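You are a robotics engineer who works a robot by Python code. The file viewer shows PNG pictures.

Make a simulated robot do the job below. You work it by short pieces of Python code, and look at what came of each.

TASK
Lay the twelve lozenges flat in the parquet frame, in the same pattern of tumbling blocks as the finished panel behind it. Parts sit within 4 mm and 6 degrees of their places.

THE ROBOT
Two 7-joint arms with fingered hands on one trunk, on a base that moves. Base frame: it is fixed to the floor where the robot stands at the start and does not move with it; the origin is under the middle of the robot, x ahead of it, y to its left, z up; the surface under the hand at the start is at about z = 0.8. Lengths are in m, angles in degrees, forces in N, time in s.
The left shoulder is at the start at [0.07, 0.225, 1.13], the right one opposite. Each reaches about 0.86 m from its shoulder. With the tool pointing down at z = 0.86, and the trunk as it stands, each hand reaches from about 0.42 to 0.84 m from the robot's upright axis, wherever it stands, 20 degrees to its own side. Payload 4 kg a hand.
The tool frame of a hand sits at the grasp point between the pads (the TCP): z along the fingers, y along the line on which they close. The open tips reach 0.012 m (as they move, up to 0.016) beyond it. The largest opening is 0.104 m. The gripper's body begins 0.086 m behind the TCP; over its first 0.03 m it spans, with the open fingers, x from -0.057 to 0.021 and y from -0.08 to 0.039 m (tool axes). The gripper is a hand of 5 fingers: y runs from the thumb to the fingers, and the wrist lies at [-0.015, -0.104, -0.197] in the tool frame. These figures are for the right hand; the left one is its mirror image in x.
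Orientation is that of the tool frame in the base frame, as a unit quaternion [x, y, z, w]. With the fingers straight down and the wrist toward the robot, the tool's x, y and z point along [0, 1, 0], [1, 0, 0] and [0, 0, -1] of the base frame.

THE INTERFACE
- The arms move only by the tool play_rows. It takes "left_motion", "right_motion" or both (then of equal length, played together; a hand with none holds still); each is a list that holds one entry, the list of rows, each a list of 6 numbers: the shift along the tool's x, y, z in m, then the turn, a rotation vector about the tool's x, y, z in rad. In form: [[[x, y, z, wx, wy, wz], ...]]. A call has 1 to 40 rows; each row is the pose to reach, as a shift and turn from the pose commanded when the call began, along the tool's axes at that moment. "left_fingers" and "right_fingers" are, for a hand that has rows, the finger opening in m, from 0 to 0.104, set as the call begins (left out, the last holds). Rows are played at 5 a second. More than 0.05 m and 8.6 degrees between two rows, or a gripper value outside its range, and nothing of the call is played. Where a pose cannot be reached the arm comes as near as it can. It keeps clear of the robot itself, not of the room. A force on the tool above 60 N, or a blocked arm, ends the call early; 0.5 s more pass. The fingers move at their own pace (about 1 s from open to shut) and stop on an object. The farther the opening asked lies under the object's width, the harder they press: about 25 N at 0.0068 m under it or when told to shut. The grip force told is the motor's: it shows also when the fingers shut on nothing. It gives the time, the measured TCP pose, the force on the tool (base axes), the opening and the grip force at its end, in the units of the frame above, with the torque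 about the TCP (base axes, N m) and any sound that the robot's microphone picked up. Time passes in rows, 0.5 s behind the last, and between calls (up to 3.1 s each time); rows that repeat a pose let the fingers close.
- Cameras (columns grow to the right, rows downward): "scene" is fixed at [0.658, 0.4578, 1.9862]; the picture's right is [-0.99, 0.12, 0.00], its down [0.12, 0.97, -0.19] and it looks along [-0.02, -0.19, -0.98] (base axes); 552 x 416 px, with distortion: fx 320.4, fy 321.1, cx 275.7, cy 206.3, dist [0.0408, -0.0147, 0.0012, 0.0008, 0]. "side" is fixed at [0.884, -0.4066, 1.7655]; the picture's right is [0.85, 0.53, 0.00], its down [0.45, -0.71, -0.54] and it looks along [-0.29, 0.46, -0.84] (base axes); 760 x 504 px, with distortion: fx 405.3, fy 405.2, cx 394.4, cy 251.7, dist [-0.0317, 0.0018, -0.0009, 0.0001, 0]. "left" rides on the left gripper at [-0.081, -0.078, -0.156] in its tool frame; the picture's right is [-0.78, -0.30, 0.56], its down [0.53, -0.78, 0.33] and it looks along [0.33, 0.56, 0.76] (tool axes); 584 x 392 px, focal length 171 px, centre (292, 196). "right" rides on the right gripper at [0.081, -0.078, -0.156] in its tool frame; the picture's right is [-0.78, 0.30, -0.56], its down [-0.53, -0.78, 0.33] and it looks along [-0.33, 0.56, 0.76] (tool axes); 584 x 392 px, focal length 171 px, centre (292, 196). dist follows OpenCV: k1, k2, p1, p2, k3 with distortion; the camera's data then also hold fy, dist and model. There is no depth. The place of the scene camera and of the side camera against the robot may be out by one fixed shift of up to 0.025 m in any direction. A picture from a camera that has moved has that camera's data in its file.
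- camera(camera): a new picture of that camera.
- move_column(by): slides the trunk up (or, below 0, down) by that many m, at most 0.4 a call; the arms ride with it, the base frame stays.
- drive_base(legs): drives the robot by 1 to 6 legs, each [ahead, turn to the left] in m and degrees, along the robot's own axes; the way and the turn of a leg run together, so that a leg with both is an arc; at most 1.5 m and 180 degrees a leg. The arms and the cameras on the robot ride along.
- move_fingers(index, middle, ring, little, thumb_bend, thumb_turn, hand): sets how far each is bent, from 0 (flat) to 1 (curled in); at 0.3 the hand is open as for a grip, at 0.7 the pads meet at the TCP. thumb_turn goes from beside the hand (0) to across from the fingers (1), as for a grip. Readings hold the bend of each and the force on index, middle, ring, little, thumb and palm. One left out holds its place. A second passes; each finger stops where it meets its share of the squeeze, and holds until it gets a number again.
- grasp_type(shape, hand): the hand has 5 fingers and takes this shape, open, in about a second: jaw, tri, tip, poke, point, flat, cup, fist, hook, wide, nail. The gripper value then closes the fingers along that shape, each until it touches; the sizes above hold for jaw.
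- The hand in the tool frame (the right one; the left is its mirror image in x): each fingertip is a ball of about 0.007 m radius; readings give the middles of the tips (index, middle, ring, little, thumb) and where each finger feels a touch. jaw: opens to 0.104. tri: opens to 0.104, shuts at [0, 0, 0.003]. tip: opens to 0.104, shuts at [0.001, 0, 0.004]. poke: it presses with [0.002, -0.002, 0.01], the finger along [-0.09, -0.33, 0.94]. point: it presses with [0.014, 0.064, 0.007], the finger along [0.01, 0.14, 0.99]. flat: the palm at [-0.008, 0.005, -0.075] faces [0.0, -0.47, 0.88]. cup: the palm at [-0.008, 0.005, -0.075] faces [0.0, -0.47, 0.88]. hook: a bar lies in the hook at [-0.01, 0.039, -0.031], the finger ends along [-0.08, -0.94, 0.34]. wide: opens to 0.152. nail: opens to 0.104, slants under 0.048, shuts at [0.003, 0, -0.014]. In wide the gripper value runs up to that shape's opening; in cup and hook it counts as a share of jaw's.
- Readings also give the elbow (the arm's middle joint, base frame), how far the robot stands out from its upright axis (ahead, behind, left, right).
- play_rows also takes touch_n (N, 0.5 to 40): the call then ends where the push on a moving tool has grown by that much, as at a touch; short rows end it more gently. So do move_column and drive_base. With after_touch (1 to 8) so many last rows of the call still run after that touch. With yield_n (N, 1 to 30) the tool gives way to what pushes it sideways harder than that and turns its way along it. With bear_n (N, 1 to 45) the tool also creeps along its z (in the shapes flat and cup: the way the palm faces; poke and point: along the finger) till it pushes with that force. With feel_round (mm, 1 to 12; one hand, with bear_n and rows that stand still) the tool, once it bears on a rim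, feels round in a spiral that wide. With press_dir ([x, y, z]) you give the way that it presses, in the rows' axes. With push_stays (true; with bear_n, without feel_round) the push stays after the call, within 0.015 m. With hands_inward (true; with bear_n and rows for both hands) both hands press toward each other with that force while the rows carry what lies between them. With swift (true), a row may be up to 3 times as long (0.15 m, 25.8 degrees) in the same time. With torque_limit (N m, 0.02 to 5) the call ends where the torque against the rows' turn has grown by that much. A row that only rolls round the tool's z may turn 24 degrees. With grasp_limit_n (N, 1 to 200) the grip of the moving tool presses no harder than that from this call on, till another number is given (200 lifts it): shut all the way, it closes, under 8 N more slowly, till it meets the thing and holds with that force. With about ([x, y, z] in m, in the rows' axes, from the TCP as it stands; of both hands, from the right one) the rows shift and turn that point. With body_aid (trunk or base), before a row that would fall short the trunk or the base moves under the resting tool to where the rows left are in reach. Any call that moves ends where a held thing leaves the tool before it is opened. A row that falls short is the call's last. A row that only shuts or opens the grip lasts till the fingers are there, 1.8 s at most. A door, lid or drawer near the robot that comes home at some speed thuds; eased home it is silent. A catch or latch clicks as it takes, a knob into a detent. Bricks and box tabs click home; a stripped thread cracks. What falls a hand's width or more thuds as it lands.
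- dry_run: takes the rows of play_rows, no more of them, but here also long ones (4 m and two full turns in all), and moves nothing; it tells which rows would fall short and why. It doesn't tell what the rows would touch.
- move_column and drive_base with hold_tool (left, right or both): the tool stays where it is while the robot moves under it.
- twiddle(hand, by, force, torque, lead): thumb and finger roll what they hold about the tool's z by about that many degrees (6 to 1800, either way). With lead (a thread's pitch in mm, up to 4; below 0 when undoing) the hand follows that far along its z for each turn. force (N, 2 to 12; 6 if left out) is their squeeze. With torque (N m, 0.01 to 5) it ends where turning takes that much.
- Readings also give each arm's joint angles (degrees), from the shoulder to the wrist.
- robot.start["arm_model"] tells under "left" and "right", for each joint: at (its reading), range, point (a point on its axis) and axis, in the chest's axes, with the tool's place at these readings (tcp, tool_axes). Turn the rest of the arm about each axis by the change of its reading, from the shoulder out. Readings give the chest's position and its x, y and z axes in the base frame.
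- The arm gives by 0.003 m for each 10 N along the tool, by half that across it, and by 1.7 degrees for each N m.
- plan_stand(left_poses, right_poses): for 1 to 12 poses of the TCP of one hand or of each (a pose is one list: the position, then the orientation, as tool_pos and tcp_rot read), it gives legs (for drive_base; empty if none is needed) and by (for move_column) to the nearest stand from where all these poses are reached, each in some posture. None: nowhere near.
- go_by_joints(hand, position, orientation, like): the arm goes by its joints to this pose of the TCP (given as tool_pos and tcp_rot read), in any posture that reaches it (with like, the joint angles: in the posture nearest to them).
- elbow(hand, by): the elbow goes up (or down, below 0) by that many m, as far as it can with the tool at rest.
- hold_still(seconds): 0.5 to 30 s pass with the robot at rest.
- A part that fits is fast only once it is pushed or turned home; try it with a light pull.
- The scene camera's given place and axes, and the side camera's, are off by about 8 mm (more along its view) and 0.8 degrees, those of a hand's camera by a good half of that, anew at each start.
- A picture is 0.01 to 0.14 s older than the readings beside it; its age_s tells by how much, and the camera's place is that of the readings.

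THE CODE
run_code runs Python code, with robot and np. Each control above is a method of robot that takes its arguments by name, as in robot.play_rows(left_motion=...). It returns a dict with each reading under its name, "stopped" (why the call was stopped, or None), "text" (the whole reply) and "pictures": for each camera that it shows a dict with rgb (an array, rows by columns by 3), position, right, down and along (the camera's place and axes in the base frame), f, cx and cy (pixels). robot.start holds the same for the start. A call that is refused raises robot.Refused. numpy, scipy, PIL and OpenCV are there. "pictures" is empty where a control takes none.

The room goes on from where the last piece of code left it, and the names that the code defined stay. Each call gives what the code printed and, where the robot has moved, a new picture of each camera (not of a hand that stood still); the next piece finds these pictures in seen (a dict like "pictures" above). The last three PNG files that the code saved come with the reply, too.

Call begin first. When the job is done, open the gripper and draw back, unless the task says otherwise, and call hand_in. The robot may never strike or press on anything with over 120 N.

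Request:
begin()

```text
The code runs in /workdir/runs/start0.
time_s: 0.0
left_tool_pos: [0.3816, 0.392, 1.0574]
left_tcp_rot: [0.707, 0.707, 0.0, 0.0]
left_wrist_force: [-0.3, 0.2, 0.2]
left_torque: [-0.01, 0.01, 0.01]
left_finger_gap: 0.1035
left_grip_force: 0.0
left_shape: jaw
left_bend: [0.3, 0.3, 0.3, 0.3, 0.3, 0.97]
left_finger forces: [0.1, 0.0, 0.1, 0.1, 0.0, 0.0]
left_fingertips: [[-0.0056, 0.0575, 0.002], [0.0105, 0.0602, 0.0045], [0.028, 0.0592, 0.0003], [0.0429, 0.0569, -0.0191], [-0.0001, -0.0589, 0.0016]]
left_joint angles: [46.6, 113.2, -29.3, 131.0, 96.3, -61.3, 31.4]
left_elbow: [-0.0086, 0.5344, 1.2229]
right_tool_pos: [0.4357, 0.0743, 1.0617]
right_tcp_rot: [0.707, 0.707, 0.0, 0.0]
right_wrist_force: [0.4, -0.1, -0.1]
right_torque: [-0.01, 0.0, 0.0]
right_finger_gap: 0.1036
right_grip_force: 0.1
right_shape: jaw
right_bend: [0.3, 0.3, 0.3, 0.3, 0.3, 0.97]
right_finger forces: [0.0, 0.1, 0.0, 0.1, 0.0, 0.0]
right_fingertips: [[0.0057, 0.0581, 0.0031], [-0.0114, 0.0588, 0.0037], [-0.0278, 0.0591, 0.0003], [-0.043, 0.0569, -0.0186], [0.0001, -0.0586, 0.0022]]
right_joint angles: [112.0, 7.7, -86.0, 108.7, -103.6, 96.5, -80.2]
right_elbow: [0.3714, -0.2488, 1.2547]
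trunk travel left (down, up): [-0.625, 0.315]
robot x, y, heading: [-0.0011, -0.0008, -0.1]
stands out: [0.511, 0.27, 0.609, 0.308]
chest position: [-0.0014, 0.0002, 1.1295]
chest axes: [[1.0, 0.0, -0.0001], [0.0, 1.0, -0.0002], [0.0001, 0.0002, 1.0]]
at 0 s; pictures: scene, right, left, side
```

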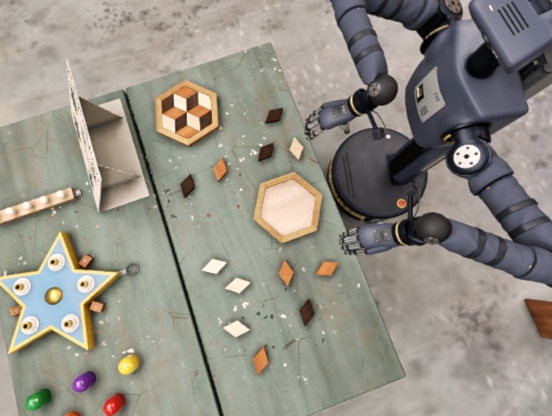

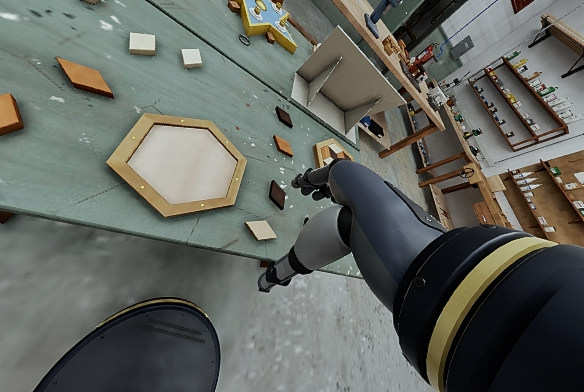

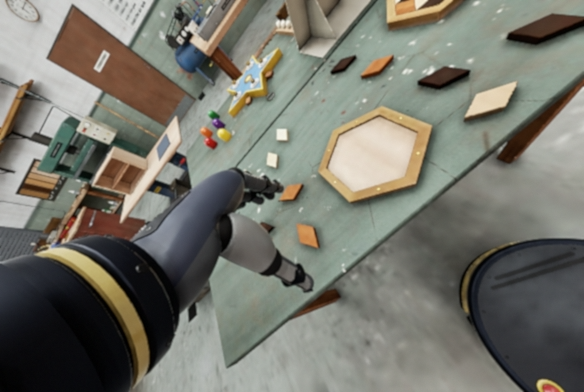

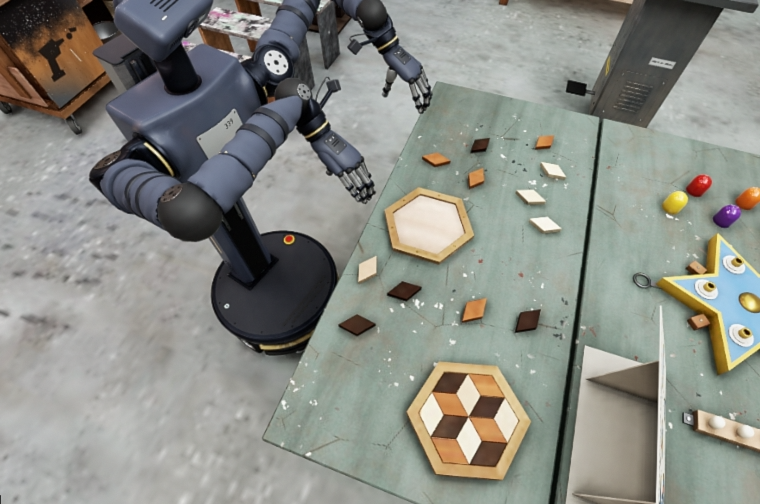

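```python
import cv2, json
from PIL import Image
print(robot.start.keys())
for k,p in robot.start['pictures'].items():
    print(k,{a:(b if a!='rgb' else b.shape) for a,b in p.items()})
print(robot.start['arm_model'])
def crop(rgb,box,s,name):
    x0,y0,x1,y1=box
    im=cv2.resize(rgb[y0:y1,x0:x1],None,fx=s,fy=s,interpolation=cv2.INTER_CUBIC)
    Image.fromarray(im).save(name)
P=robot.start['pictures']
crop(P['scene']['rgb'],(140,60,360,390),4,'a.png')
crop(P['side']['rgb'],(320,120,600,490),3.5,'b.png')
```

```text
dict_keys(['stopped', 'text', 'time_s', 'left_tool_pos', 'left_tcp_rot', 'left_wrist_force', 'left_torque', 'left_finger_gap', 'left_grip_force', 'left_shape', 'left_bend', 'left_finger forces', 'left_fingertips', 'left_joint angles', 'left_elbow', 'right_tool_pos', 'right_tcp_rot', 'right_wrist_force', 'right_torque', 'right_finger_gap', 'right_grip_force', 'right_shape', 'right_bend', 'right_finger forces', 'right_fingertips', 'right_joint angles', 'right_elbow', 'trunk travel left (down, up)', 'robot x, y, heading', 'stands out', 'chest position', 'chest axes', 'pictures', 'arm_model'])
scene {'position': array([0.658 , 0.4578, 1.9862]), 'right': array([-0.9927,  0.1206,  0.    ]), 'down': array([ 0.1184,  0.9739, -0.1938]), 'along': array([-0.0234, -0.1924, -0.981 ]), 'f': 320.4, 'cx': 275.7, 'cy': 206.3, 'fy': 321.1, 'dist': array([ 0.0408, -0.0147,  0.0012,  0.0008,  0.    ]), 'model': 'radial', 'age_s': 0.093, 'rgb': (416, 552, 3)}
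right {'position': array([0.3587, 0.156 , 1.2183]), 'right': array([ 0.2973, -0.7758,  0.5565]), 'down': array([-0.7766, -0.5355, -0.3319]), 'along': array([ 0.5555, -0.3335, -0.7617]), 'f': 171.2, 'cx': 292.0, 'cy': 196.0, 'age_s': 0.042, 'rgb': (392, 584, 3)}
left {'position': array([0.3036, 0.3115, 1.2139]), 'right': array([-0.2957, -0.7759, -0.5572]), 'down': array([-0.7767,  0.5349, -0.3327]), 'along': array([ 0.5563,  0.3344, -0.7607]), 'f': 171.2, 'cx': 292.0, 'cy': 196.0, 'age_s': 0.038, 'rgb': (392, 584, 3)}
side {'position': array([ 0.884 , -0.4066,  1.7655]), 'right': array([0.8461, 0.533 , 0.    ]), 'down': array([ 0.4487, -0.7123, -0.5397]), 'along': array([-0.2877,  0.4567, -0.8418]), 'f': 405.3, 'cx': 394.4, 'cy': 251.7, 'fy': 405.2, 'dist': array([-0.0317,  0.0018, -0.0009,  0.0001,  0.    ]), 'model': 'radial', 'age_s': 0.059, 'rgb': (504, 760, 3)}
{'left': {'at': [46.57, 113.18, -29.35, 130.99, 96.31, -61.27, 31.44], 'range': [[-66.0, 170.0], [-23.0, 147.0], [-147.0, 147.0], [2.0, 144.0], [-164.0, 164.0], [-115.0, 115.0], [-172.0, 172.0]], 'point': [[0.0698, 0.1548, 0.0001], [0.0698, 0.2248, 0.0001], [0.0415, 0.3158, 0.0269], [-0.006, 0.532, 0.096], [0.0898, 0.503, 0.1109], [0.2768, 0.4066, 0.1249], [0.3099, 0.4066, 0.081]], 'axis': [[0.0, -1.0, -0.0002], [0.6874, -0.0001, 0.7263], [0.2859, -0.9192, -0.2708], [0.245, 0.3433, -0.9067], [-0.8868, 0.4574, -0.0664], [-0.4164, -0.8531, -0.3144], [-0.602, -0.0004, 0.7985]], 'slides': [False, False, False, False, False, False, False], 'tcp': [0.3813, 0.3917, -0.0723], 'tool_axes': [[-0.0001, 1.0, 0.0005], [1.0, 0.0001, 0.0003], [0.0003, 0.0005, -1.0]]}, 'right': {'at': [111.96, 7.65, -86.03, 108.72, -103.57, 96.51, -80.22], 'range': [[-66.0, 170.0], [-23.0, 147.0], [-147.0, 147.0], [2.0, 144.0], [-164.0, 164.0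], [-115.0, 115.0], [-172.0, 172.0]], 'point': [[0.0698, -0.1552, 0.0], [0.0698, -0.2252, 0.0], [0.1608, -0.2384, 0.0367], [0.3751, -0.2494, 0.1246], [0.373, -0.1485, 0.1313], [0.3302, 0.0579, 0.129], [0.3633, 0.0579, 0.0851]], 'axis': [[0.0, -1.0, -0.0002], [0.374, 0.0002, -0.9274], [0.9192, -0.1332, 0.3707], [-0.3817, -0.0689, 0.9217], [-0.2029, 0.9791, -0.0109], [-0.7871, -0.1697, -0.5931], [0.6018, 0.0001, -0.7987]], 'slides': [False, False, False, False, False, False, False], 'tcp': [0.4347, 0.073, -0.0682], 'tool_axes': [[0.0, 1.0, 0.0002], [1.0, 0.0, 0.0], [0.0, 0.0002, -1.0]]}}
at 0 s; pictures: a.png, b.png
```

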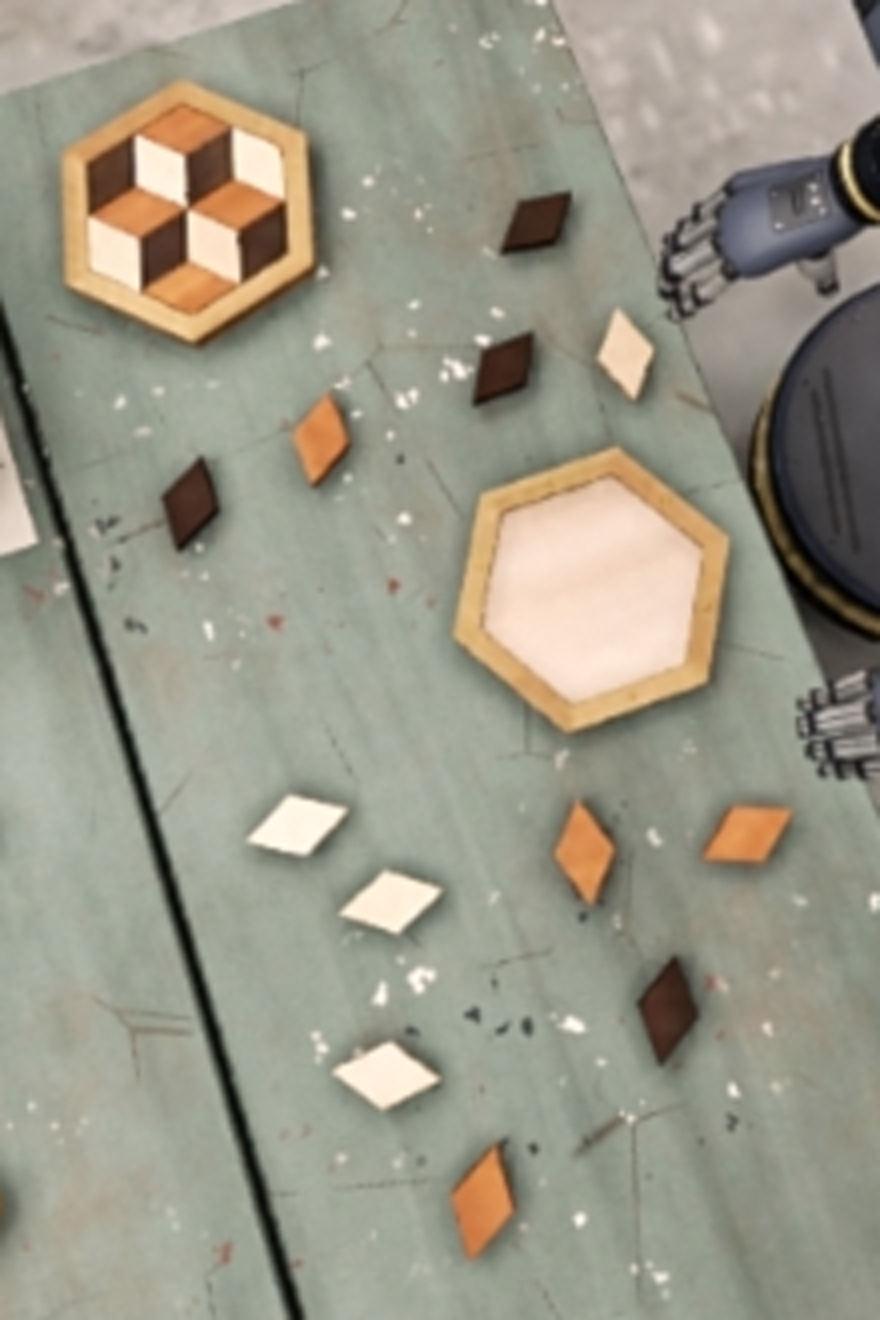

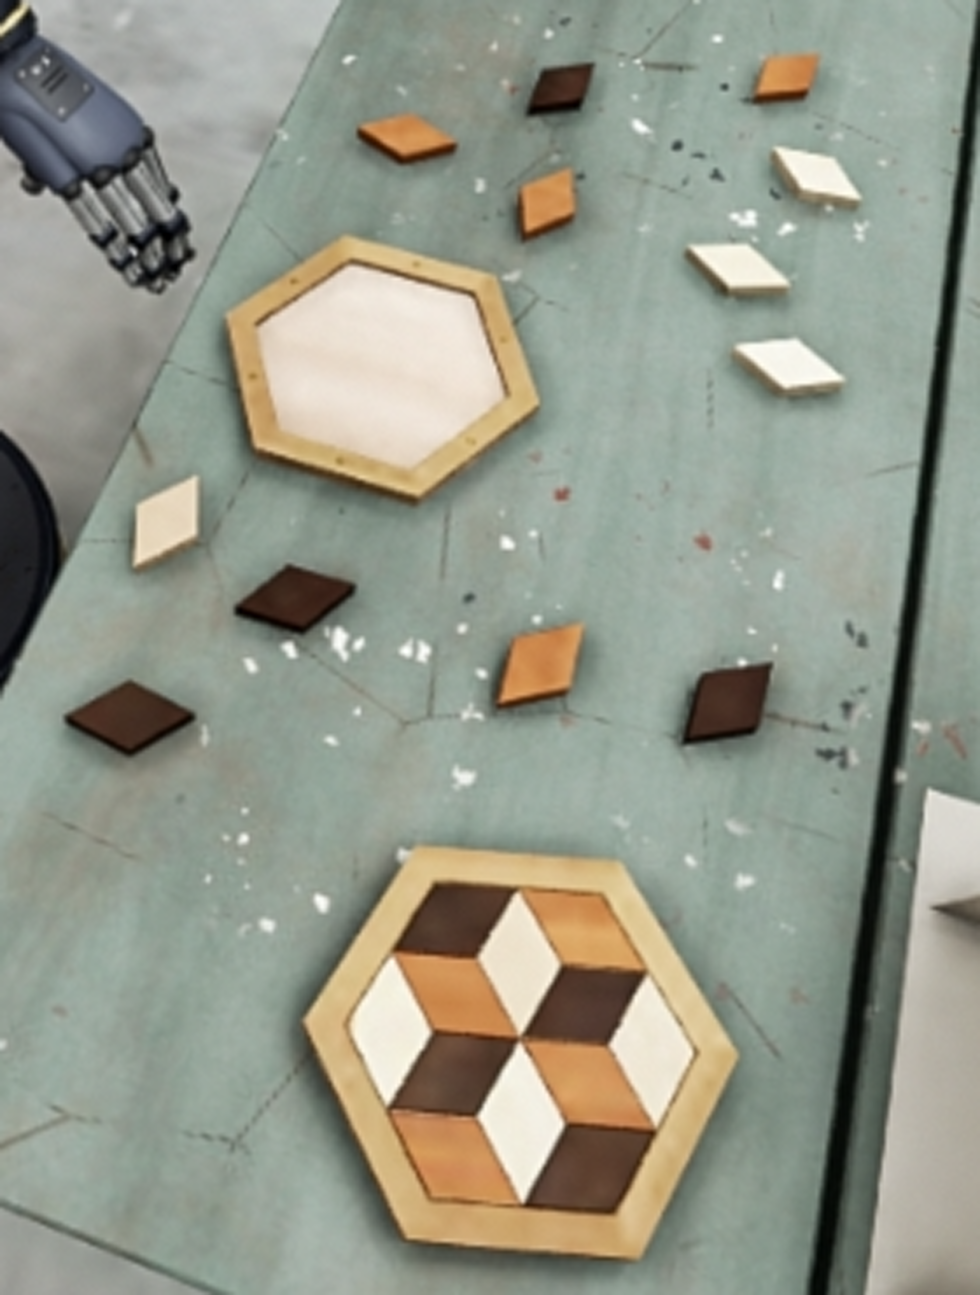

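```python
from scipy.spatial.transform import Rotation as Rot
def proj(cam,X):
    X=np.asarray(X,float)
    d=X-cam['position']
    x=d@cam['right']; y=d@cam['down']; z=d@cam['along']
    x=x/z;y=y/z
    if 'dist' in cam:
        k1,k2,p1,p2,k3=cam['dist']; r2=x*x+y*y
        rad=1+k1*r2+k2*r2*r2+k3*r2**3
        x,y=x*rad+2*p1*x*y+p2*(r2+2*x*x), y*rad+p1*(r2+2*y*y)+2*p2*x*y
    return np.stack([cam['f']*x+cam['cx'],cam.get('fy',cam['f'])*y+cam['cy']],-1)
def ray(cam,uv):
    uv=np.asarray(uv,float).reshape(-1,2)
    K=np.array([[cam['f'],0,cam['cx']],[0,cam.get('fy',cam['f']),cam['cy']],[0,0,1]])
    n=cv2.undistortPoints(uv.reshape(-1,1,2),K,np.asarray(cam.get('dist',np.zeros(5)),float)).reshape(-1,2)
    return n[:,:1]*cam['right']+n[:,1:]*cam['down']+cam['along']
def unproj(cam,uv,z):
    r=ray(cam,uv); t=(z-cam['position'][2])/r[:,2]
    return cam['position']+r*t[:,None]
def ortho(cam,xr,yr,z,res=0.001,grid=None):
    # up = +x, left = +y
    xs=np.arange(xr[1],xr[0],-res); ys=np.arange(yr[1],yr[0],-res)
    X,Y=np.meshgrid(xs,ys,indexing='ij')
    pts=np.stack([X,Y,np.full_like(X,z)],-1)
    uv=proj(cam,pts).astype(np.float32)
    dep=(pts-cam['position'])@cam['along']
    uv[dep<0.01]=-100
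    im=cv2.remap(cam['rgb'],uv[...,0],uv[...,1],cv2.INTER_CUBIC)
    if grid:
        im=im.copy()
        for x in np.arange(np.ceil(xr[0]/grid)*grid,xr[1],grid):
            r=int(round((xr[1]-x)/res)); cv2.line(im,(0,r),(8,r),(255,0,0),1); cv2.putText(im,'%.2f'%x,(10,r+4),0,0.4,(255,0,0))
            for y in np.arange(np.ceil(yr[0]/grid)*grid,yr[1],grid):
                c=int(round((yr[1]-y)/res)); cv2.drawMarker(im,(c,r),(0,0,255),cv2.MARKER_CROSS,5)
        for y in np.arange(np.ceil(yr[0]/grid)*grid,yr[1],grid):
            c=int(round((yr[1]-y)/res)); cv2.putText(im,'%.2f'%y,(c-15,12),0,0.4,(255,0,0))
    return im
def save(im,n): Image.fromarray(im).save(n)
save(ortho(P['scene'],(0.35,1.05),(-0.3,0.85),0.8,0.001,0.1),'a.png')
save(ortho(P['side'],(0.35,1.05),(-0.3,0.85),0.8,0.001,0.1),'b.png')
save(ortho(P['right'],(0.35,1.05),(-0.3,0.85),0.8,0.001,0.1),'c.png')
```

```text
at 0 s; pictures: a.png, b.png, c.png
```

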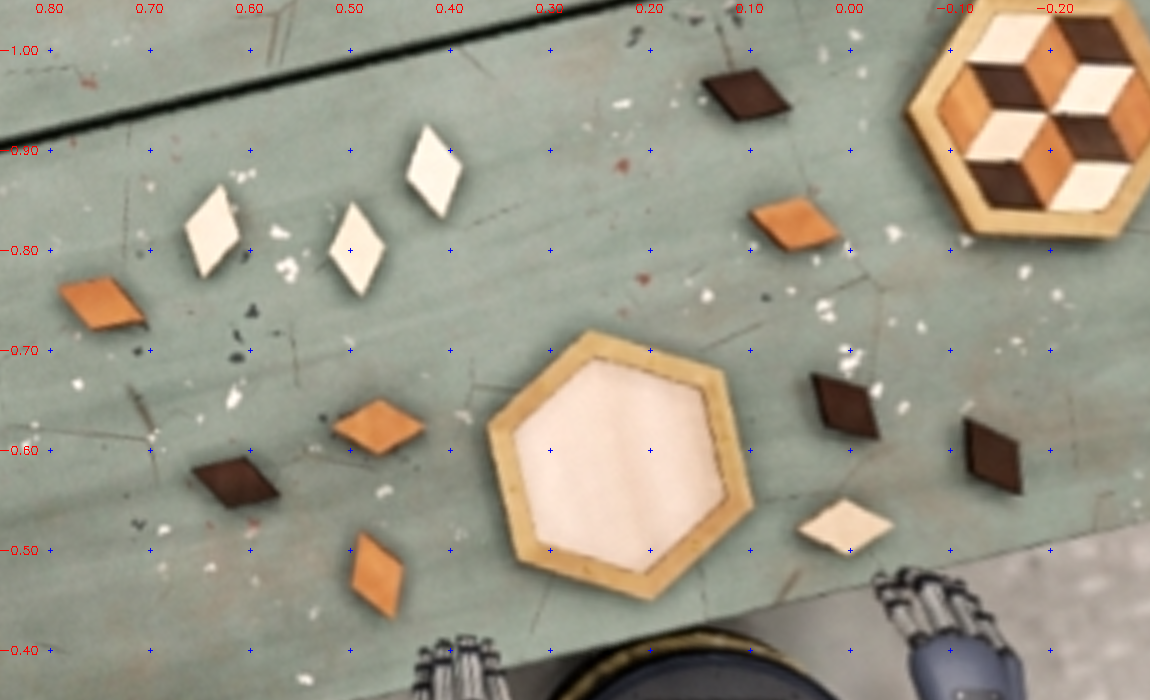

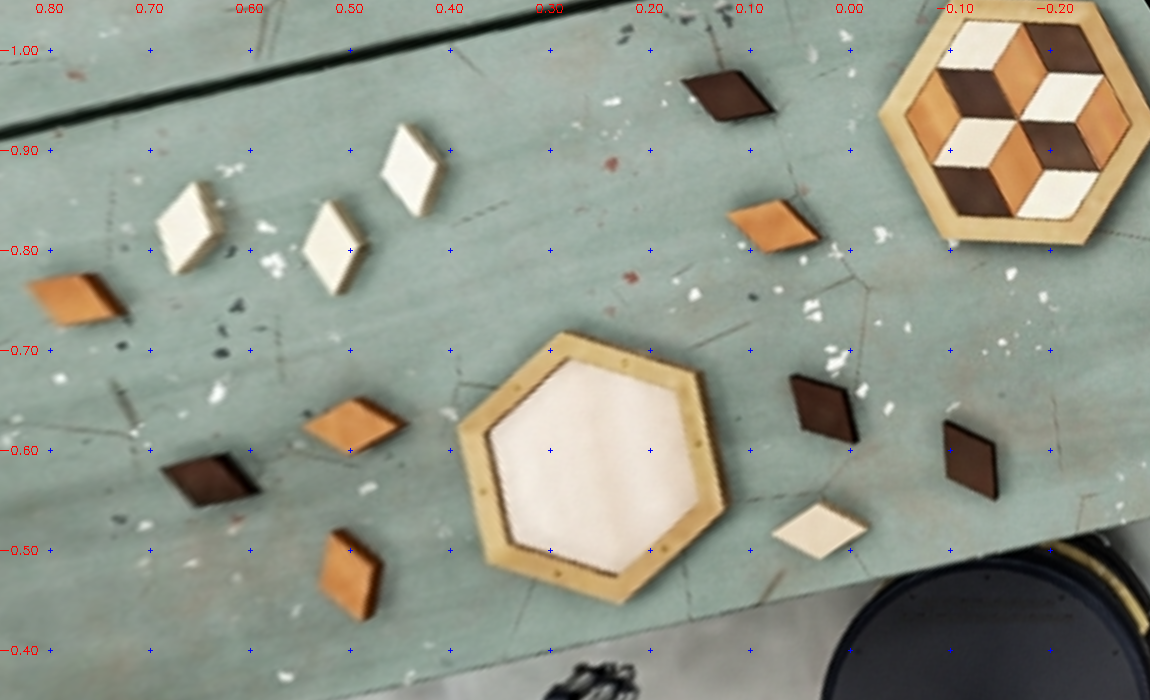

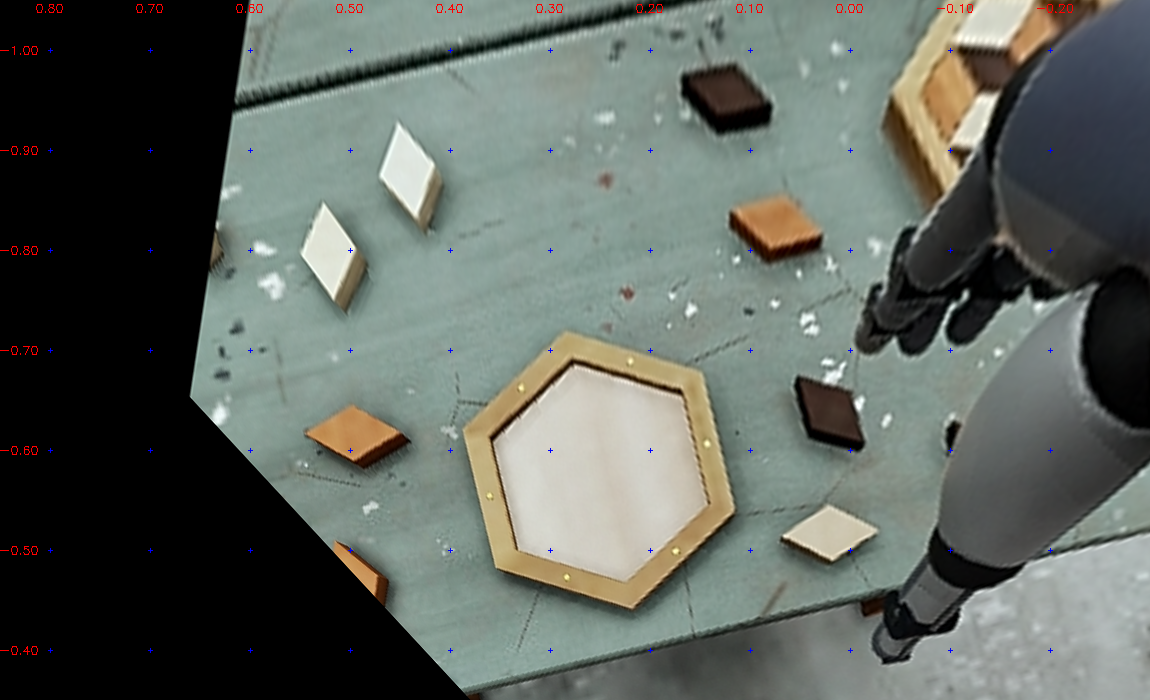

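```python
import time
R0=np.array([[0,1,0],[1,0,0],[0,0,-1.]]).T
def Rz(d): return Rot.from_euler('z',d,degrees=True).as_matrix()
def Ryaw(d): return Rz(d)@R0
S={'last':robot.start}
def meas(h,r=None):
    r=r or S['last']
    return np.array(r[h+'_tool_pos']),Rot.from_quat(r[h+'_tcp_rot']).as_matrix()
CMD={h:[meas(h)[0].copy(),R0.copy()] for h in('left','right')}
def mkrows(h,wps,step=0.03,astep=7.0):
    p0,Rc=CMD[h]; rows=[]; pp,Rp=p0,Rc
    for p,R in wps:
        p=np.asarray(p,float)
        rv=Rot.from_matrix(Rp.T@R).as_rotvec()
        n=max(1,int(np.ceil(max(np.linalg.norm(p-pp)/step,np.degrees(np.linalg.norm(rv))/astep)-1e-9)))
        for i in range(1,n+1):
            pi=pp+(p-pp)*i/n; Ri=Rp@Rot.from_rotvec(rv*i/n).as_matrix()
            rows.append(list(map(float,np.r_[Rc.T@(pi-p0),Rot.from_matrix(Rc.T@Ri).as_rotvec()])))
        pp,Rp=p,R
    return rows
def dry(h,wps):
    rows=mkrows(h,wps,10,170)
    return robot.dry_run(**{h+'_motion':[rows]})
for yaw in(-60,-30,0,30,60,90,120):
    r=dry('right',[([0.585,0.25,0.95],Ryaw(yaw)),([0.585,0.25,0.81],Ryaw(yaw))])
    print(yaw,r['text'])
print(r.keys())
```

```text
-60 right hand would fall short: row 1, 2 (row 1: the arm would meet the robot's body; short by 0.116 m and 27.0 degrees; no clear posture reaches the last pose from here; with body_aid the robot looks for a place from which the rows are in reach)
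right fingertips at the last pose, as now bent (base frame): [[0.618, 0.202, 0.807], [0.604, 0.192, 0.806], [0.589, 0.184, 0.81], [0.575, 0.178, 0.829], [0.555, 0.3, 0.808]]
-30 right hand would fall short: row 1, 2 (row 1: the arm would meet the robot's body; short by 0.082 m and 10.0 degrees; no clear posture reaches the last pose from here; with body_aid the robot looks for a place from which the rows are in reach)
right fingertips at the last pose, as now bent (base frame): [[0.637, 0.225, 0.807], [0.63, 0.21, 0.806], [0.621, 0.195, 0.81], [0.612, 0.183, 0.829], [0.533, 0.278, 0.808]]
0 right hand would fall short: row 1, 2 (row 1: the arm would meet the robot's body; short by 0.033 m and 0.0 degrees; no clear posture reaches the last pose from here; it does with the tool turned by [15.0, 0.0, 0.0] degrees about the base axes; with body_aid the robot looks for a place from which the rows are in reach)
right fingertips at the last pose, as now bent (base frame): [[0.642, 0.255, 0.807], [0.643, 0.238, 0.806], [0.643, 0.221, 0.81], [0.641, 0.206, 0.829], [0.525, 0.249, 0.808]]
30 every row is in reach
right fingertips at the last pose, as now bent (base frame): [[0.631, 0.283, 0.807], [0.641, 0.269, 0.806], [0.649, 0.254, 0.81], [0.655, 0.24, 0.829], [0.533, 0.219, 0.808]]
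60 right hand would fall short: row 1, 2 (row 1: joint 7 at its end (1 is at the shoulder); short by 0.008 m and 2.0 degrees; another posture of the arm reaches the last pose; with body_aid the robot looks for a place from which the rows are in reach)
right fingertips at the last pose, as now bent (base frame): [[0.608, 0.302, 0.807], [0.623, 0.294, 0.806], [0.638, 0.286, 0.81], [0.65, 0.277, 0.829], [0.555, 0.198, 0.808]]
90 right hand would fall short: row 1, 2 (row 1: joint 7 at its end (1 is at the shoulder); short by 0.07 m and 24.0 degrees; no clear posture reaches the last pose from here; it does with the base 0.1 m ahead and 0.0 to the left; it does with the tool turned by [21.0, -21.0, 0.0] degrees about the base axes; with body_aid the robot looks for a place from which the rows are in reach)
right fingertips at the last pose, as now bent (base frame): [[0.578, 0.307, 0.807], [0.595, 0.308, 0.806], [0.612, 0.308, 0.81], [0.627, 0.306, 0.829], [0.584, 0.19, 0.808]]
120 right hand would fall short: row 1, 2 (row 1: joint 7 at its end (1 is at the shoulder); short by 0.109 m and 51.0 degrees; no clear posture reaches the last pose from here; it does with the base 0.2 m ahead and 0.0 to the left; with body_aid the robot looks for a place from which the rows are in reach)
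right fingertips at the last pose, as now bent (base frame): [[0.55, 0.296, 0.807], [0.564, 0.305, 0.806], [0.579, 0.314, 0.81], [0.593, 0.32, 0.829], [0.614, 0.198, 0.808]]
dict_keys(['stopped', 'text', 'right hand would fall short', 'right fingertips at the last pose, as now bent (base frame)', 'pictures'])
at 0 s; pictures: scene, side
```

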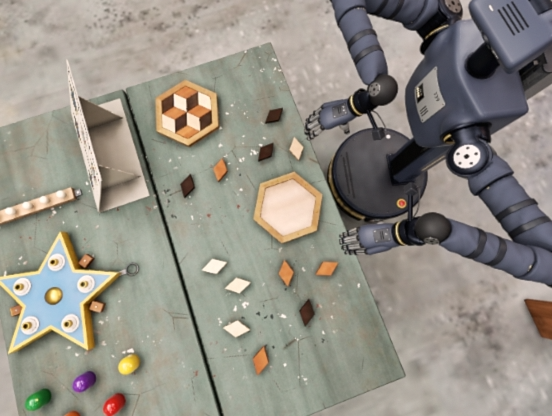

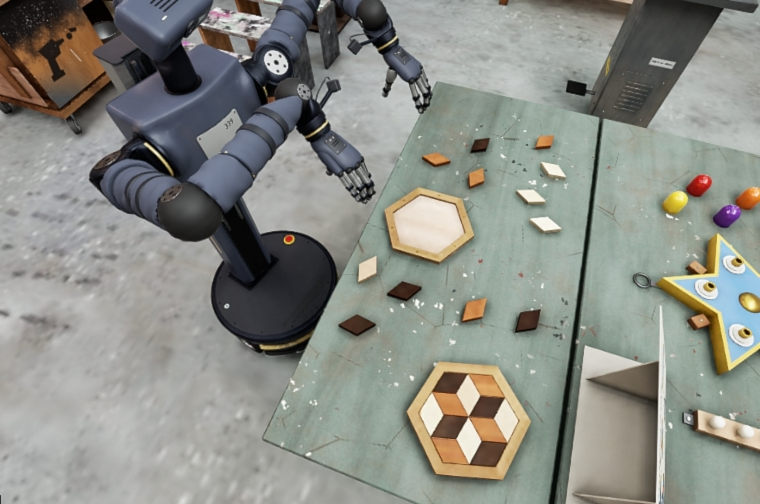

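```python
from scipy.optimize import least_squares
AM=robot.start['arm_model']
def fk(h,q,full=False):
    m=AM[h]; R=np.eye(3); t=np.zeros(3); pts=[]
    for i in range(7):
        a=np.array(m['axis'][i]); a/=np.linalg.norm(a); p=np.array(m['point'][i])
        pts.append(R@p+t)
        Ri=Rot.from_rotvec(a*np.radians(q[i]-m['at'][i])).as_matrix()
        t=t+R@(p-Ri@p); R=R@Ri
    pos=R@np.array(m['tcp'])+t; Rt=R@np.array(m['tool_axes']).T
    return (pos,Rt,np.array(pts)) if full else (pos,Rt)
def ik(h,p,R,q0,w=0.0005):
    rg=np.array(AM[h]['range']); mid=rg.mean(1); half=(rg[:,1]-rg[:,0])/2
    def f(q):
        a,b=fk(h,q)
        return np.r_[(a-p)*10,Rot.from_matrix(R.T@b).as_rotvec()*3,0.03*((q-mid)/half)**3]
    s=least_squares(f,np.clip(q0,rg[:,0]+1,rg[:,1]-1),bounds=(rg[:,0],rg[:,1]),x_scale=30,max_nfev=60)
    a,b=fk(h,s.x)
    return s.x,np.linalg.norm(a-p),np.degrees(np.linalg.norm(Rot.from_matrix(R.T@b).as_rotvec())),np.min(half-abs(s.x-mid))
t=time.time()
np.set_printoptions(precision=4,suppress=True,linewidth=170)
for h,sg in(('right',-1),('left',1)):
  for pos in ([0.6,sg*0.1,-0.32],[0.6,sg*0.1,-0.42]):
    print(h,pos)
    for yaw in range(-90,121,30):
        q,e,ea,mg=ik(h,np.array(pos),Ryaw(-sg*yaw),AM[h]['at'])
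        print(-sg*yaw,q.round(),round(e,3),round(ea,1),round(mg))
print(time.time()-t)
```

```text
right [0.6, -0.1, -0.32]
-90 [  90.    2. -117.   59.  -96.   98.  -33.] 0.0 0.0 17
-60 [  92.   10. -116.   78. -111.   89.  -48.] 0.0 0.0 26
-30 [  90.   21. -112.   91. -127.   78.  -69.] 0.0 0.0 35
0 [  84.   31. -103.   96. -135.   63.  -99.] 0.0 0.0 29
30 [  84.   37. -104.   94. -121.   43. -138.] 0.0 0.0 34
60 [ 103.   30. -133.   93.  -90.   16. -172.] 0.02 6.5 0
90 [ 101.   19. -147.   68. -164.  -41. -112.] 0.017 10.2 0
120 [  76.    1. -147.    2. -164.  -98. -121.] 0.021 17.8 0
right [0.6, -0.1, -0.42]
-90 [  75.   -2. -111.   45. -110.   94.  -36.] 0.0 0.0 21
-60 [  78.    7. -114.   67. -122.   85.  -48.] 0.0 0.0 30
-30 [  78.   17. -113.   81. -137.   73.  -67.] 0.0 0.0 27
0 [  73.   28. -105.   87. -146.   56.  -96.] 0.0 0.0 18
30 [  73.   32. -105.   84. -131.   34. -135.] 0.0 0.0 33
60 [  94.   22. -141.   82.  -90.    3. -172.] 0.017 5.7 0
90 [  88.   16. -147.   57. -164.  -40. -116.] 0.008 7.2 0
120 [  67.    2. -147.    2. -164.  -88. -129.] 0.006 17.5 0
left [0.6, 0.1, -0.32]
90 [  88.    3. -111.   59.   79. -101.  146.] 0.0 0.0 14
60 [  86.   13. -107.   78.   61.  -95.  129.] 0.0 0.0 20
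30 [ 69.  23. -84.  91.  34. -93.  96.] 0.0 0.0 22
0 [ 64.  31. -77.  96.  35. -75.  66.] 0.0 0.0 40
-30 [ 58.  35. -67.  94.  50. -61.  26.] 0.0 0.0 50
-60 [ 60.  34. -64.  83.  77. -59. -21.] 0.0 0.0 56
-90 [ 64.  27. -65.  66.  96. -72. -61.] 0.0 0.0 43
-120 [ 72.  16. -74.  44. 107. -89. -96.] 0.0 0.0 26
left [0.6, 0.1, -0.42]
90 [  69.   -0.  -97.   45.   55. -100.  141.] 0.0 0.0 15
60 [ 57.  10. -77.  67.  24. -99. 115.] 0.0 0.0 16
30 [ 56.  20. -79.  81.  21. -85.  94.] 0.0 0.0 30
0 [ 48.  27. -69.  87.  22. -67.  61.] 0.0 0.0 48
-30 [ 46.  30. -62.  84.  41. -52.  19.] 0.0 0.0 53
-60 [ 48.  28. -59.  73.  72. -53. -31.] 0.0 0.0 51
-90 [ 55.  21. -60.  54.  91. -68. -73.] 0.0 0.0 44
-120 [  65.    5.  -64.   21.   95.  -87. -112.] 0.0 0.0 19
5.960507392883301
at 0 s; pictures: none, as the robot has not moved
```

```python
def upd(r):
    S['last']=r
    if r.get('stopped'): print('STOPPED:',r['stopped'])
    return r
def resync(h=None):
    for k in ([h] if h else ['left','right']):
        p,R=meas(k); CMD[k]=[p,R]
def chest():
    r=S['last']; return np.array(r['chest position']),np.array(r['chest axes']).T
q,e,ea,mg=ik('right',np.array([0.45,-0.25,-0.03]),Ryaw(0),AM['left']['at']); print(q.round(),e,ea,mg)
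r=upd(robot.go_by_joints(hand='right',position=[0.45,-0.25,1.10],orientation=list(Rot.from_matrix(Ryaw(0)).as_quat()),like=[float(x) for x in q]))
print(r['text'])
r=upd(robot.drive_base(legs=[[0,23],[0.07,0]]))
print(r['text']); resync()
```

```text
[-19. 121.  43. 126.  94. -67.  60.] 1.671771210000493e-05 0.002252130490208119 17.637144557198184
time_s: 5.5
left_tool_pos: [0.3815, 0.3917, 1.0573]
left_tcp_rot: [0.707, 0.707, 0.0, 0.0]
left_wrist_force: [0.5, -0.5, -0.1]
left_torque: [-0.05, 0.03, -0.01]
left_finger_gap: 0.1035
left_grip_force: 0.1
left_shape: jaw
left_bend: [0.3, 0.3, 0.3, 0.3, 0.3, 0.97]
left_finger forces: [0.0, 0.0, 0.1, 0.0, 0.0, 0.0]
left_fingertips: [[-0.0056, 0.0575, 0.002], [0.0105, 0.0602, 0.0045], [0.028, 0.0592, 0.0003], [0.0429, 0.0569, -0.0191], [-0.0001, -0.0589, 0.0016]]
left_joint angles: [46.4, 113.3, -29.6, 131.1, 96.2, -60.9, 31.5]
left_elbow: [-0.0073, 0.5305, 1.2295]
right_tool_pos: [0.4496, -0.25, 1.0992]
right_tcp_rot: [0.707, 0.707, 0.001, 0.0]
right_wrist_force: [-1.1, 0.4, 0.0]
right_torque: [-0.01, 0.01, 0.0]
right_finger_gap: 0.1036
right_grip_force: 0.2
right_shape: jaw
right_bend: [0.3, 0.3, 0.3, 0.3, 0.3, 0.97]
right_finger forces: [0.0, 0.0, 0.0, 0.0, 0.0, 0.1]
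right_fingertips: [[0.0057, 0.0581, 0.0031], [-0.0114, 0.0588, 0.0037], [-0.0279, 0.0595, -0.0003], [-0.043, 0.0569, -0.0186], [0.0001, -0.0586, 0.0022]]
right_joint angles: [-19.3, 120.6, 43.2, 126.6, 93.7, -66.7, 59.7]
right_elbow: [0.1414, -0.5028, 1.2958]
trunk travel left (down, up): [-0.625, 0.315]
robot x, y, heading: [-0.0011, -0.0008, -0.1]
stands out: [0.526, 0.27, 0.609, 0.58]
chest position: [-0.0001, -0.0008, 1.1305]
chest axes: [[1.0, 0.0, 0.0], [0.0, 1.0, 0.0001], [0.0, -0.0001, 1.0]]
time_s: 8.3
left_tool_pos: [0.2675, 0.5341, 1.059]
left_tcp_rot: [0.556, 0.831, 0.001, 0.0]
left_wrist_force: [-0.1, 0.4, 0.3]
left_torque: [0.04, -0.02, 0.01]
left_finger_gap: 0.1039
left_grip_force: 0.1
left_shape: jaw
left_bend: [0.3, 0.3, 0.3, 0.3, 0.3, 0.97]
left_finger forces: [0.1, 0.1, 0.0, 0.1, 0.0, 0.1]
left_fingertips: [[-0.0056, 0.0575, 0.002], [0.0105, 0.0602, 0.0045], [0.028, 0.0592, 0.0003], [0.0429, 0.0569, -0.0191], [-0.0001, -0.0589, 0.0016]]
left_joint angles: [46.4, 113.3, -29.5, 131.1, 96.3, -60.9, 31.4]
left_elbow: [-0.1447, 0.5125, 1.2274]
right_tool_pos: [0.5747, -0.033, 1.1007]
right_tcp_rot: [0.557, 0.831, 0.003, 0.0]
right_wrist_force: [0.6, -0.4, 1.1]
right_torque: [0.03, -0.01, -0.01]
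right_finger_gap: 0.1036
right_grip_force: 0.0
right_shape: jaw
right_bend: [0.3, 0.3, 0.3, 0.3, 0.3, 0.97]
right_finger forces: [0.1, 0.1, 0.0, 0.1, 0.0, 0.0]
right_fingertips: [[0.0057, 0.0581, 0.0031], [-0.0114, 0.0588, 0.0037], [-0.0279, 0.0595, -0.0003], [-0.043, 0.0569, -0.0186], [0.0001, -0.0586, 0.0022]]
right_joint angles: [-19.3, 120.7, 43.1, 126.7, 93.7, -66.6, 59.8]
right_elbow: [0.387, -0.3803, 1.2966]
trunk travel left (down, up): [-0.626, 0.314]
robot x, y, heading: [0.0682, 0.0294, 22.6]
stands out: [0.524, 0.27, 0.609, 0.58]
chest position: [0.0625, 0.0244, 1.1303]
chest axes: [[0.9248, 0.3805, 0.0013], [-0.3805, 0.9248, 0.0], [-0.0012, -0.0005, 1.0]]
at 8 s; pictures: scene, right, left, side
```

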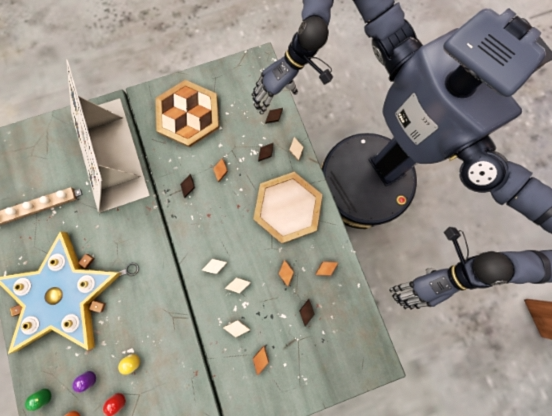

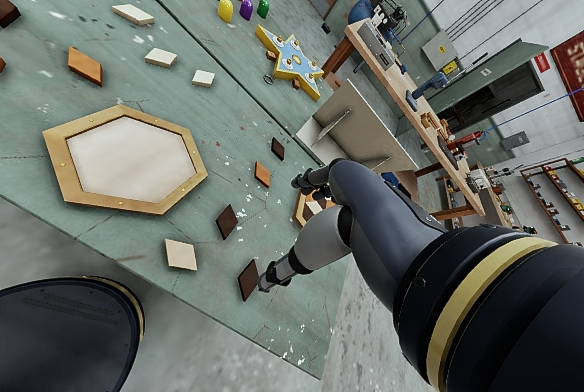

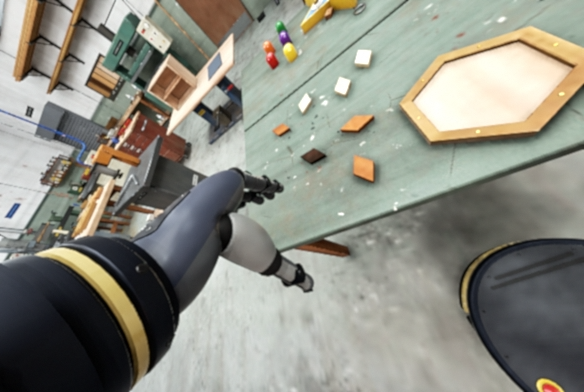

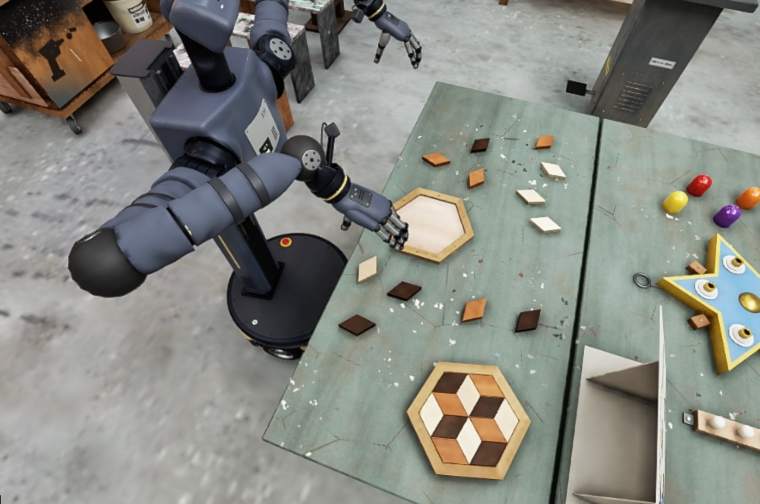

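```python
def go(h,wps,step=0.03,astep=7.0,hold=1,fingers=None,alpha=0.5,quiet=True,**kw):
    rows=mkrows(h,wps,step,astep)
    rows+= [rows[-1]]*hold
    if len(rows)>40: raise ValueError('too many rows %d'%len(rows))
    a={h+'_motion':[rows]}
    if fingers is not None: a[h+'_fingers']=float(fingers)
    r=upd(robot.play_rows(**a,**kw))
    p,R=meas(h); pt,Rt=np.asarray(wps[-1][0],float),wps[-1][1]
    dp=p-pt; rv=Rot.from_matrix(Rt.T@R).as_rotvec()
    if r.get('stopped') or np.linalg.norm(dp)>0.005 or np.degrees(np.linalg.norm(rv))>2 or 'bear_n' in kw:
        CMD[h]=[p,R]
        if not r.get('stopped') and 'bear_n' not in kw: print('OFF',dp,np.degrees(rv),[l for l in r['text'].split('\n') if 'short' in l])
    else:
        CMD[h]=[pt+alpha*dp,Rt@Rot.from_rotvec(alpha*rv).as_matrix()]
    if not quiet: print(h,'pos',p,'err mm',(dp*1000).round(1),'deg',np.degrees(rv).round(2),'F',r[h+'_wrist_force'],'gap',r[h+'_finger_gap'],'q',r[h+'_joint angles'])
    return r
SH=[]
def shot(h,tag=''):
    r=robot.camera(camera=h); c=dict(r['pictures'][h]); c['h']=h; c['tag']=tag
    if h in('left','right'):
        rr=r if h+'_tool_pos' in r else S['last']
        c['tp'],c['tR']=meas(h,rr); c['cmd']=[x.copy() for x in CMD[h]]; c['tips']=np.array(rr[h+'_fingertips'])
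    SH.append(c); return c
r=go('right',[([0.58,0.2,0.98],Ryaw(23)),([0.58,0.2,0.88],Ryaw(23))],quiet=False)
print(r.keys(), r['pictures'].keys())
c=shot('right'); print(robot.camera(camera='right')['text'])
save(cv2.resize(c['rgb'],None,fx=2.5,fy=2.5,interpolation=cv2.INTER_CUBIC),'a.png')
```

```text
OFF [-0.0005 -0.0457  0.1223] [-0.0633 -0.0956  0.1576] ['right hand out of reach, approached as far as the arm can: row 8 (row 8: joint 1, 2 at its end (1 is at the shoulder); short by 0.021 m and 0.0 degrees)']
right pos [0.5795 0.1543 1.0023] err mm [ -0.5 -45.7 122.3] deg [-0.06 -0.1   0.16] F [-0.2, 0.1, -0.1] gap 0.1036 q [-65.6, 147.0, 74.7, 114.5, 70.5, -74.5, 85.2]
dict_keys(['stopped', 'text', 'time_s', 'left_tool_pos', 'left_tcp_rot', 'left_wrist_force', 'left_torque', 'left_finger_gap', 'left_grip_force', 'left_shape', 'left_bend', 'left_finger forces', 'left_fingertips', 'left_joint angles', 'left_elbow', 'right_tool_pos', 'right_tcp_rot', 'right_wrist_force', 'right_torque', 'right_finger_gap', 'right_grip_force', 'right_shape', 'right_bend', 'right_finger forces', 'right_fingertips', 'right_joint angles', 'right_elbow', 'right hand out of reach, approached as far as the arm can', "right joints allow a turn about the tool's z of", 'trunk travel left (down, up)', 'robot x, y, heading', 'stands out', 'chest position', 'chest axes', 'pictures']) dict_keys([])
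taken
at 11 s; pictures: scene, right, side, a.png
```

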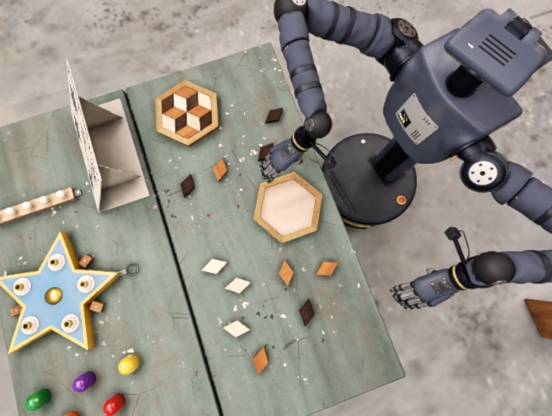

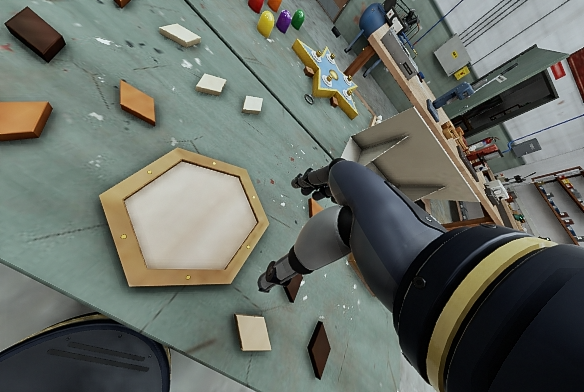

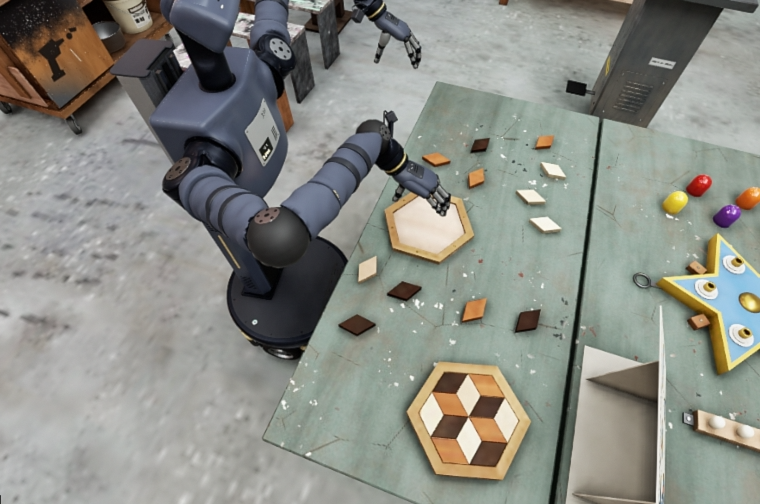

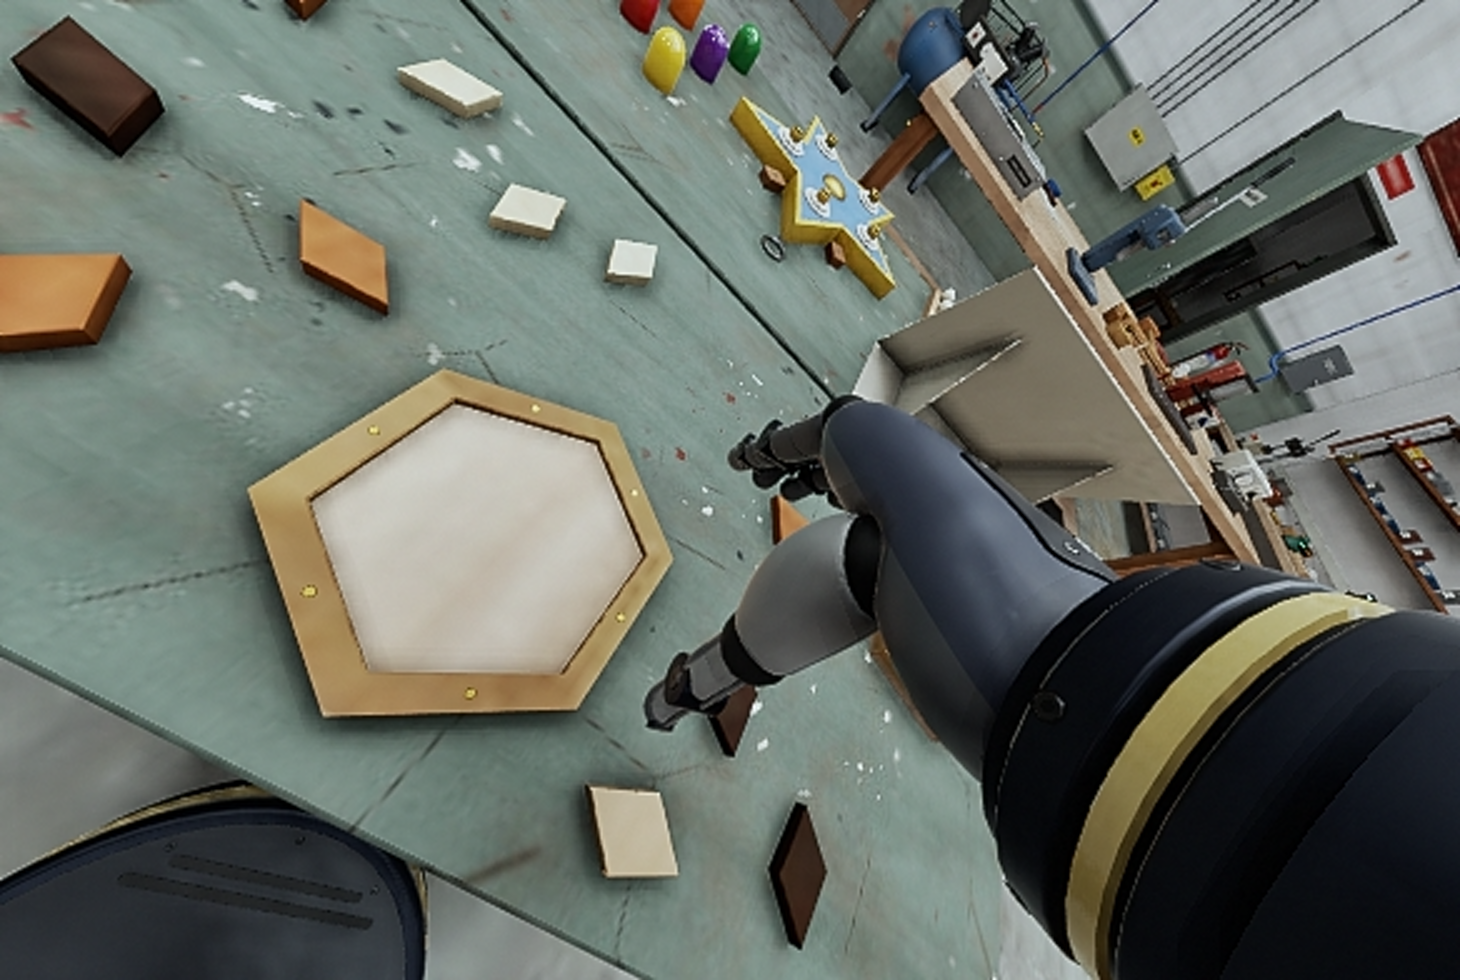

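```python
QS=[64,31,-77,96,35,-75,66]
def ikb(h,p,R,q0=None):
    c,Rc=chest()
    return ik(h,Rc.T@(np.asarray(p)-c),Rc.T@R,QS if q0 is None else q0)
def gj(h,p,R,q0=None):
    q,e,ea,mg=ikb(h,p,R,q0); print('like',q.round(),round(e,4),round(mg))
    r=upd(robot.go_by_joints(hand=h,position=[float(x) for x in p],orientation=[float(x) for x in Rot.from_matrix(R).as_quat()],like=[float(x) for x in q]))
    CMD[h]=[np.array(p,float),R.copy()]
    print(h,meas(h)[0],r[h+'_joint angles'],r[h+'_elbow'])
    return r
r=gj('right',[0.62,0.08,1.0],Ryaw(23))
r=gj('left',[0.47,0.55,1.03],Ryaw(23))
print(r['chest position'])
```

```text
like [101.  49. -91. 117.  65. -80.  70.] 0.0 27
right [0.6205 0.081  0.9988] [98.7, 48.7, -88.0, 117.1, 64.7, -80.9, 69.5] [0.5164, -0.2872, 1.1669]
like [ 95.  65. -79. 104.  72. -76.  40.] 0.0 39
left [0.4698 0.55   1.0308] [84.4, 65.0, -69.1, 104.5, 68.2, -77.2, 39.3] [0.0776, 0.5906, 1.1411]
[0.0644, 0.0271, 1.1508]
at 19 s; pictures: scene, right, left, side
```

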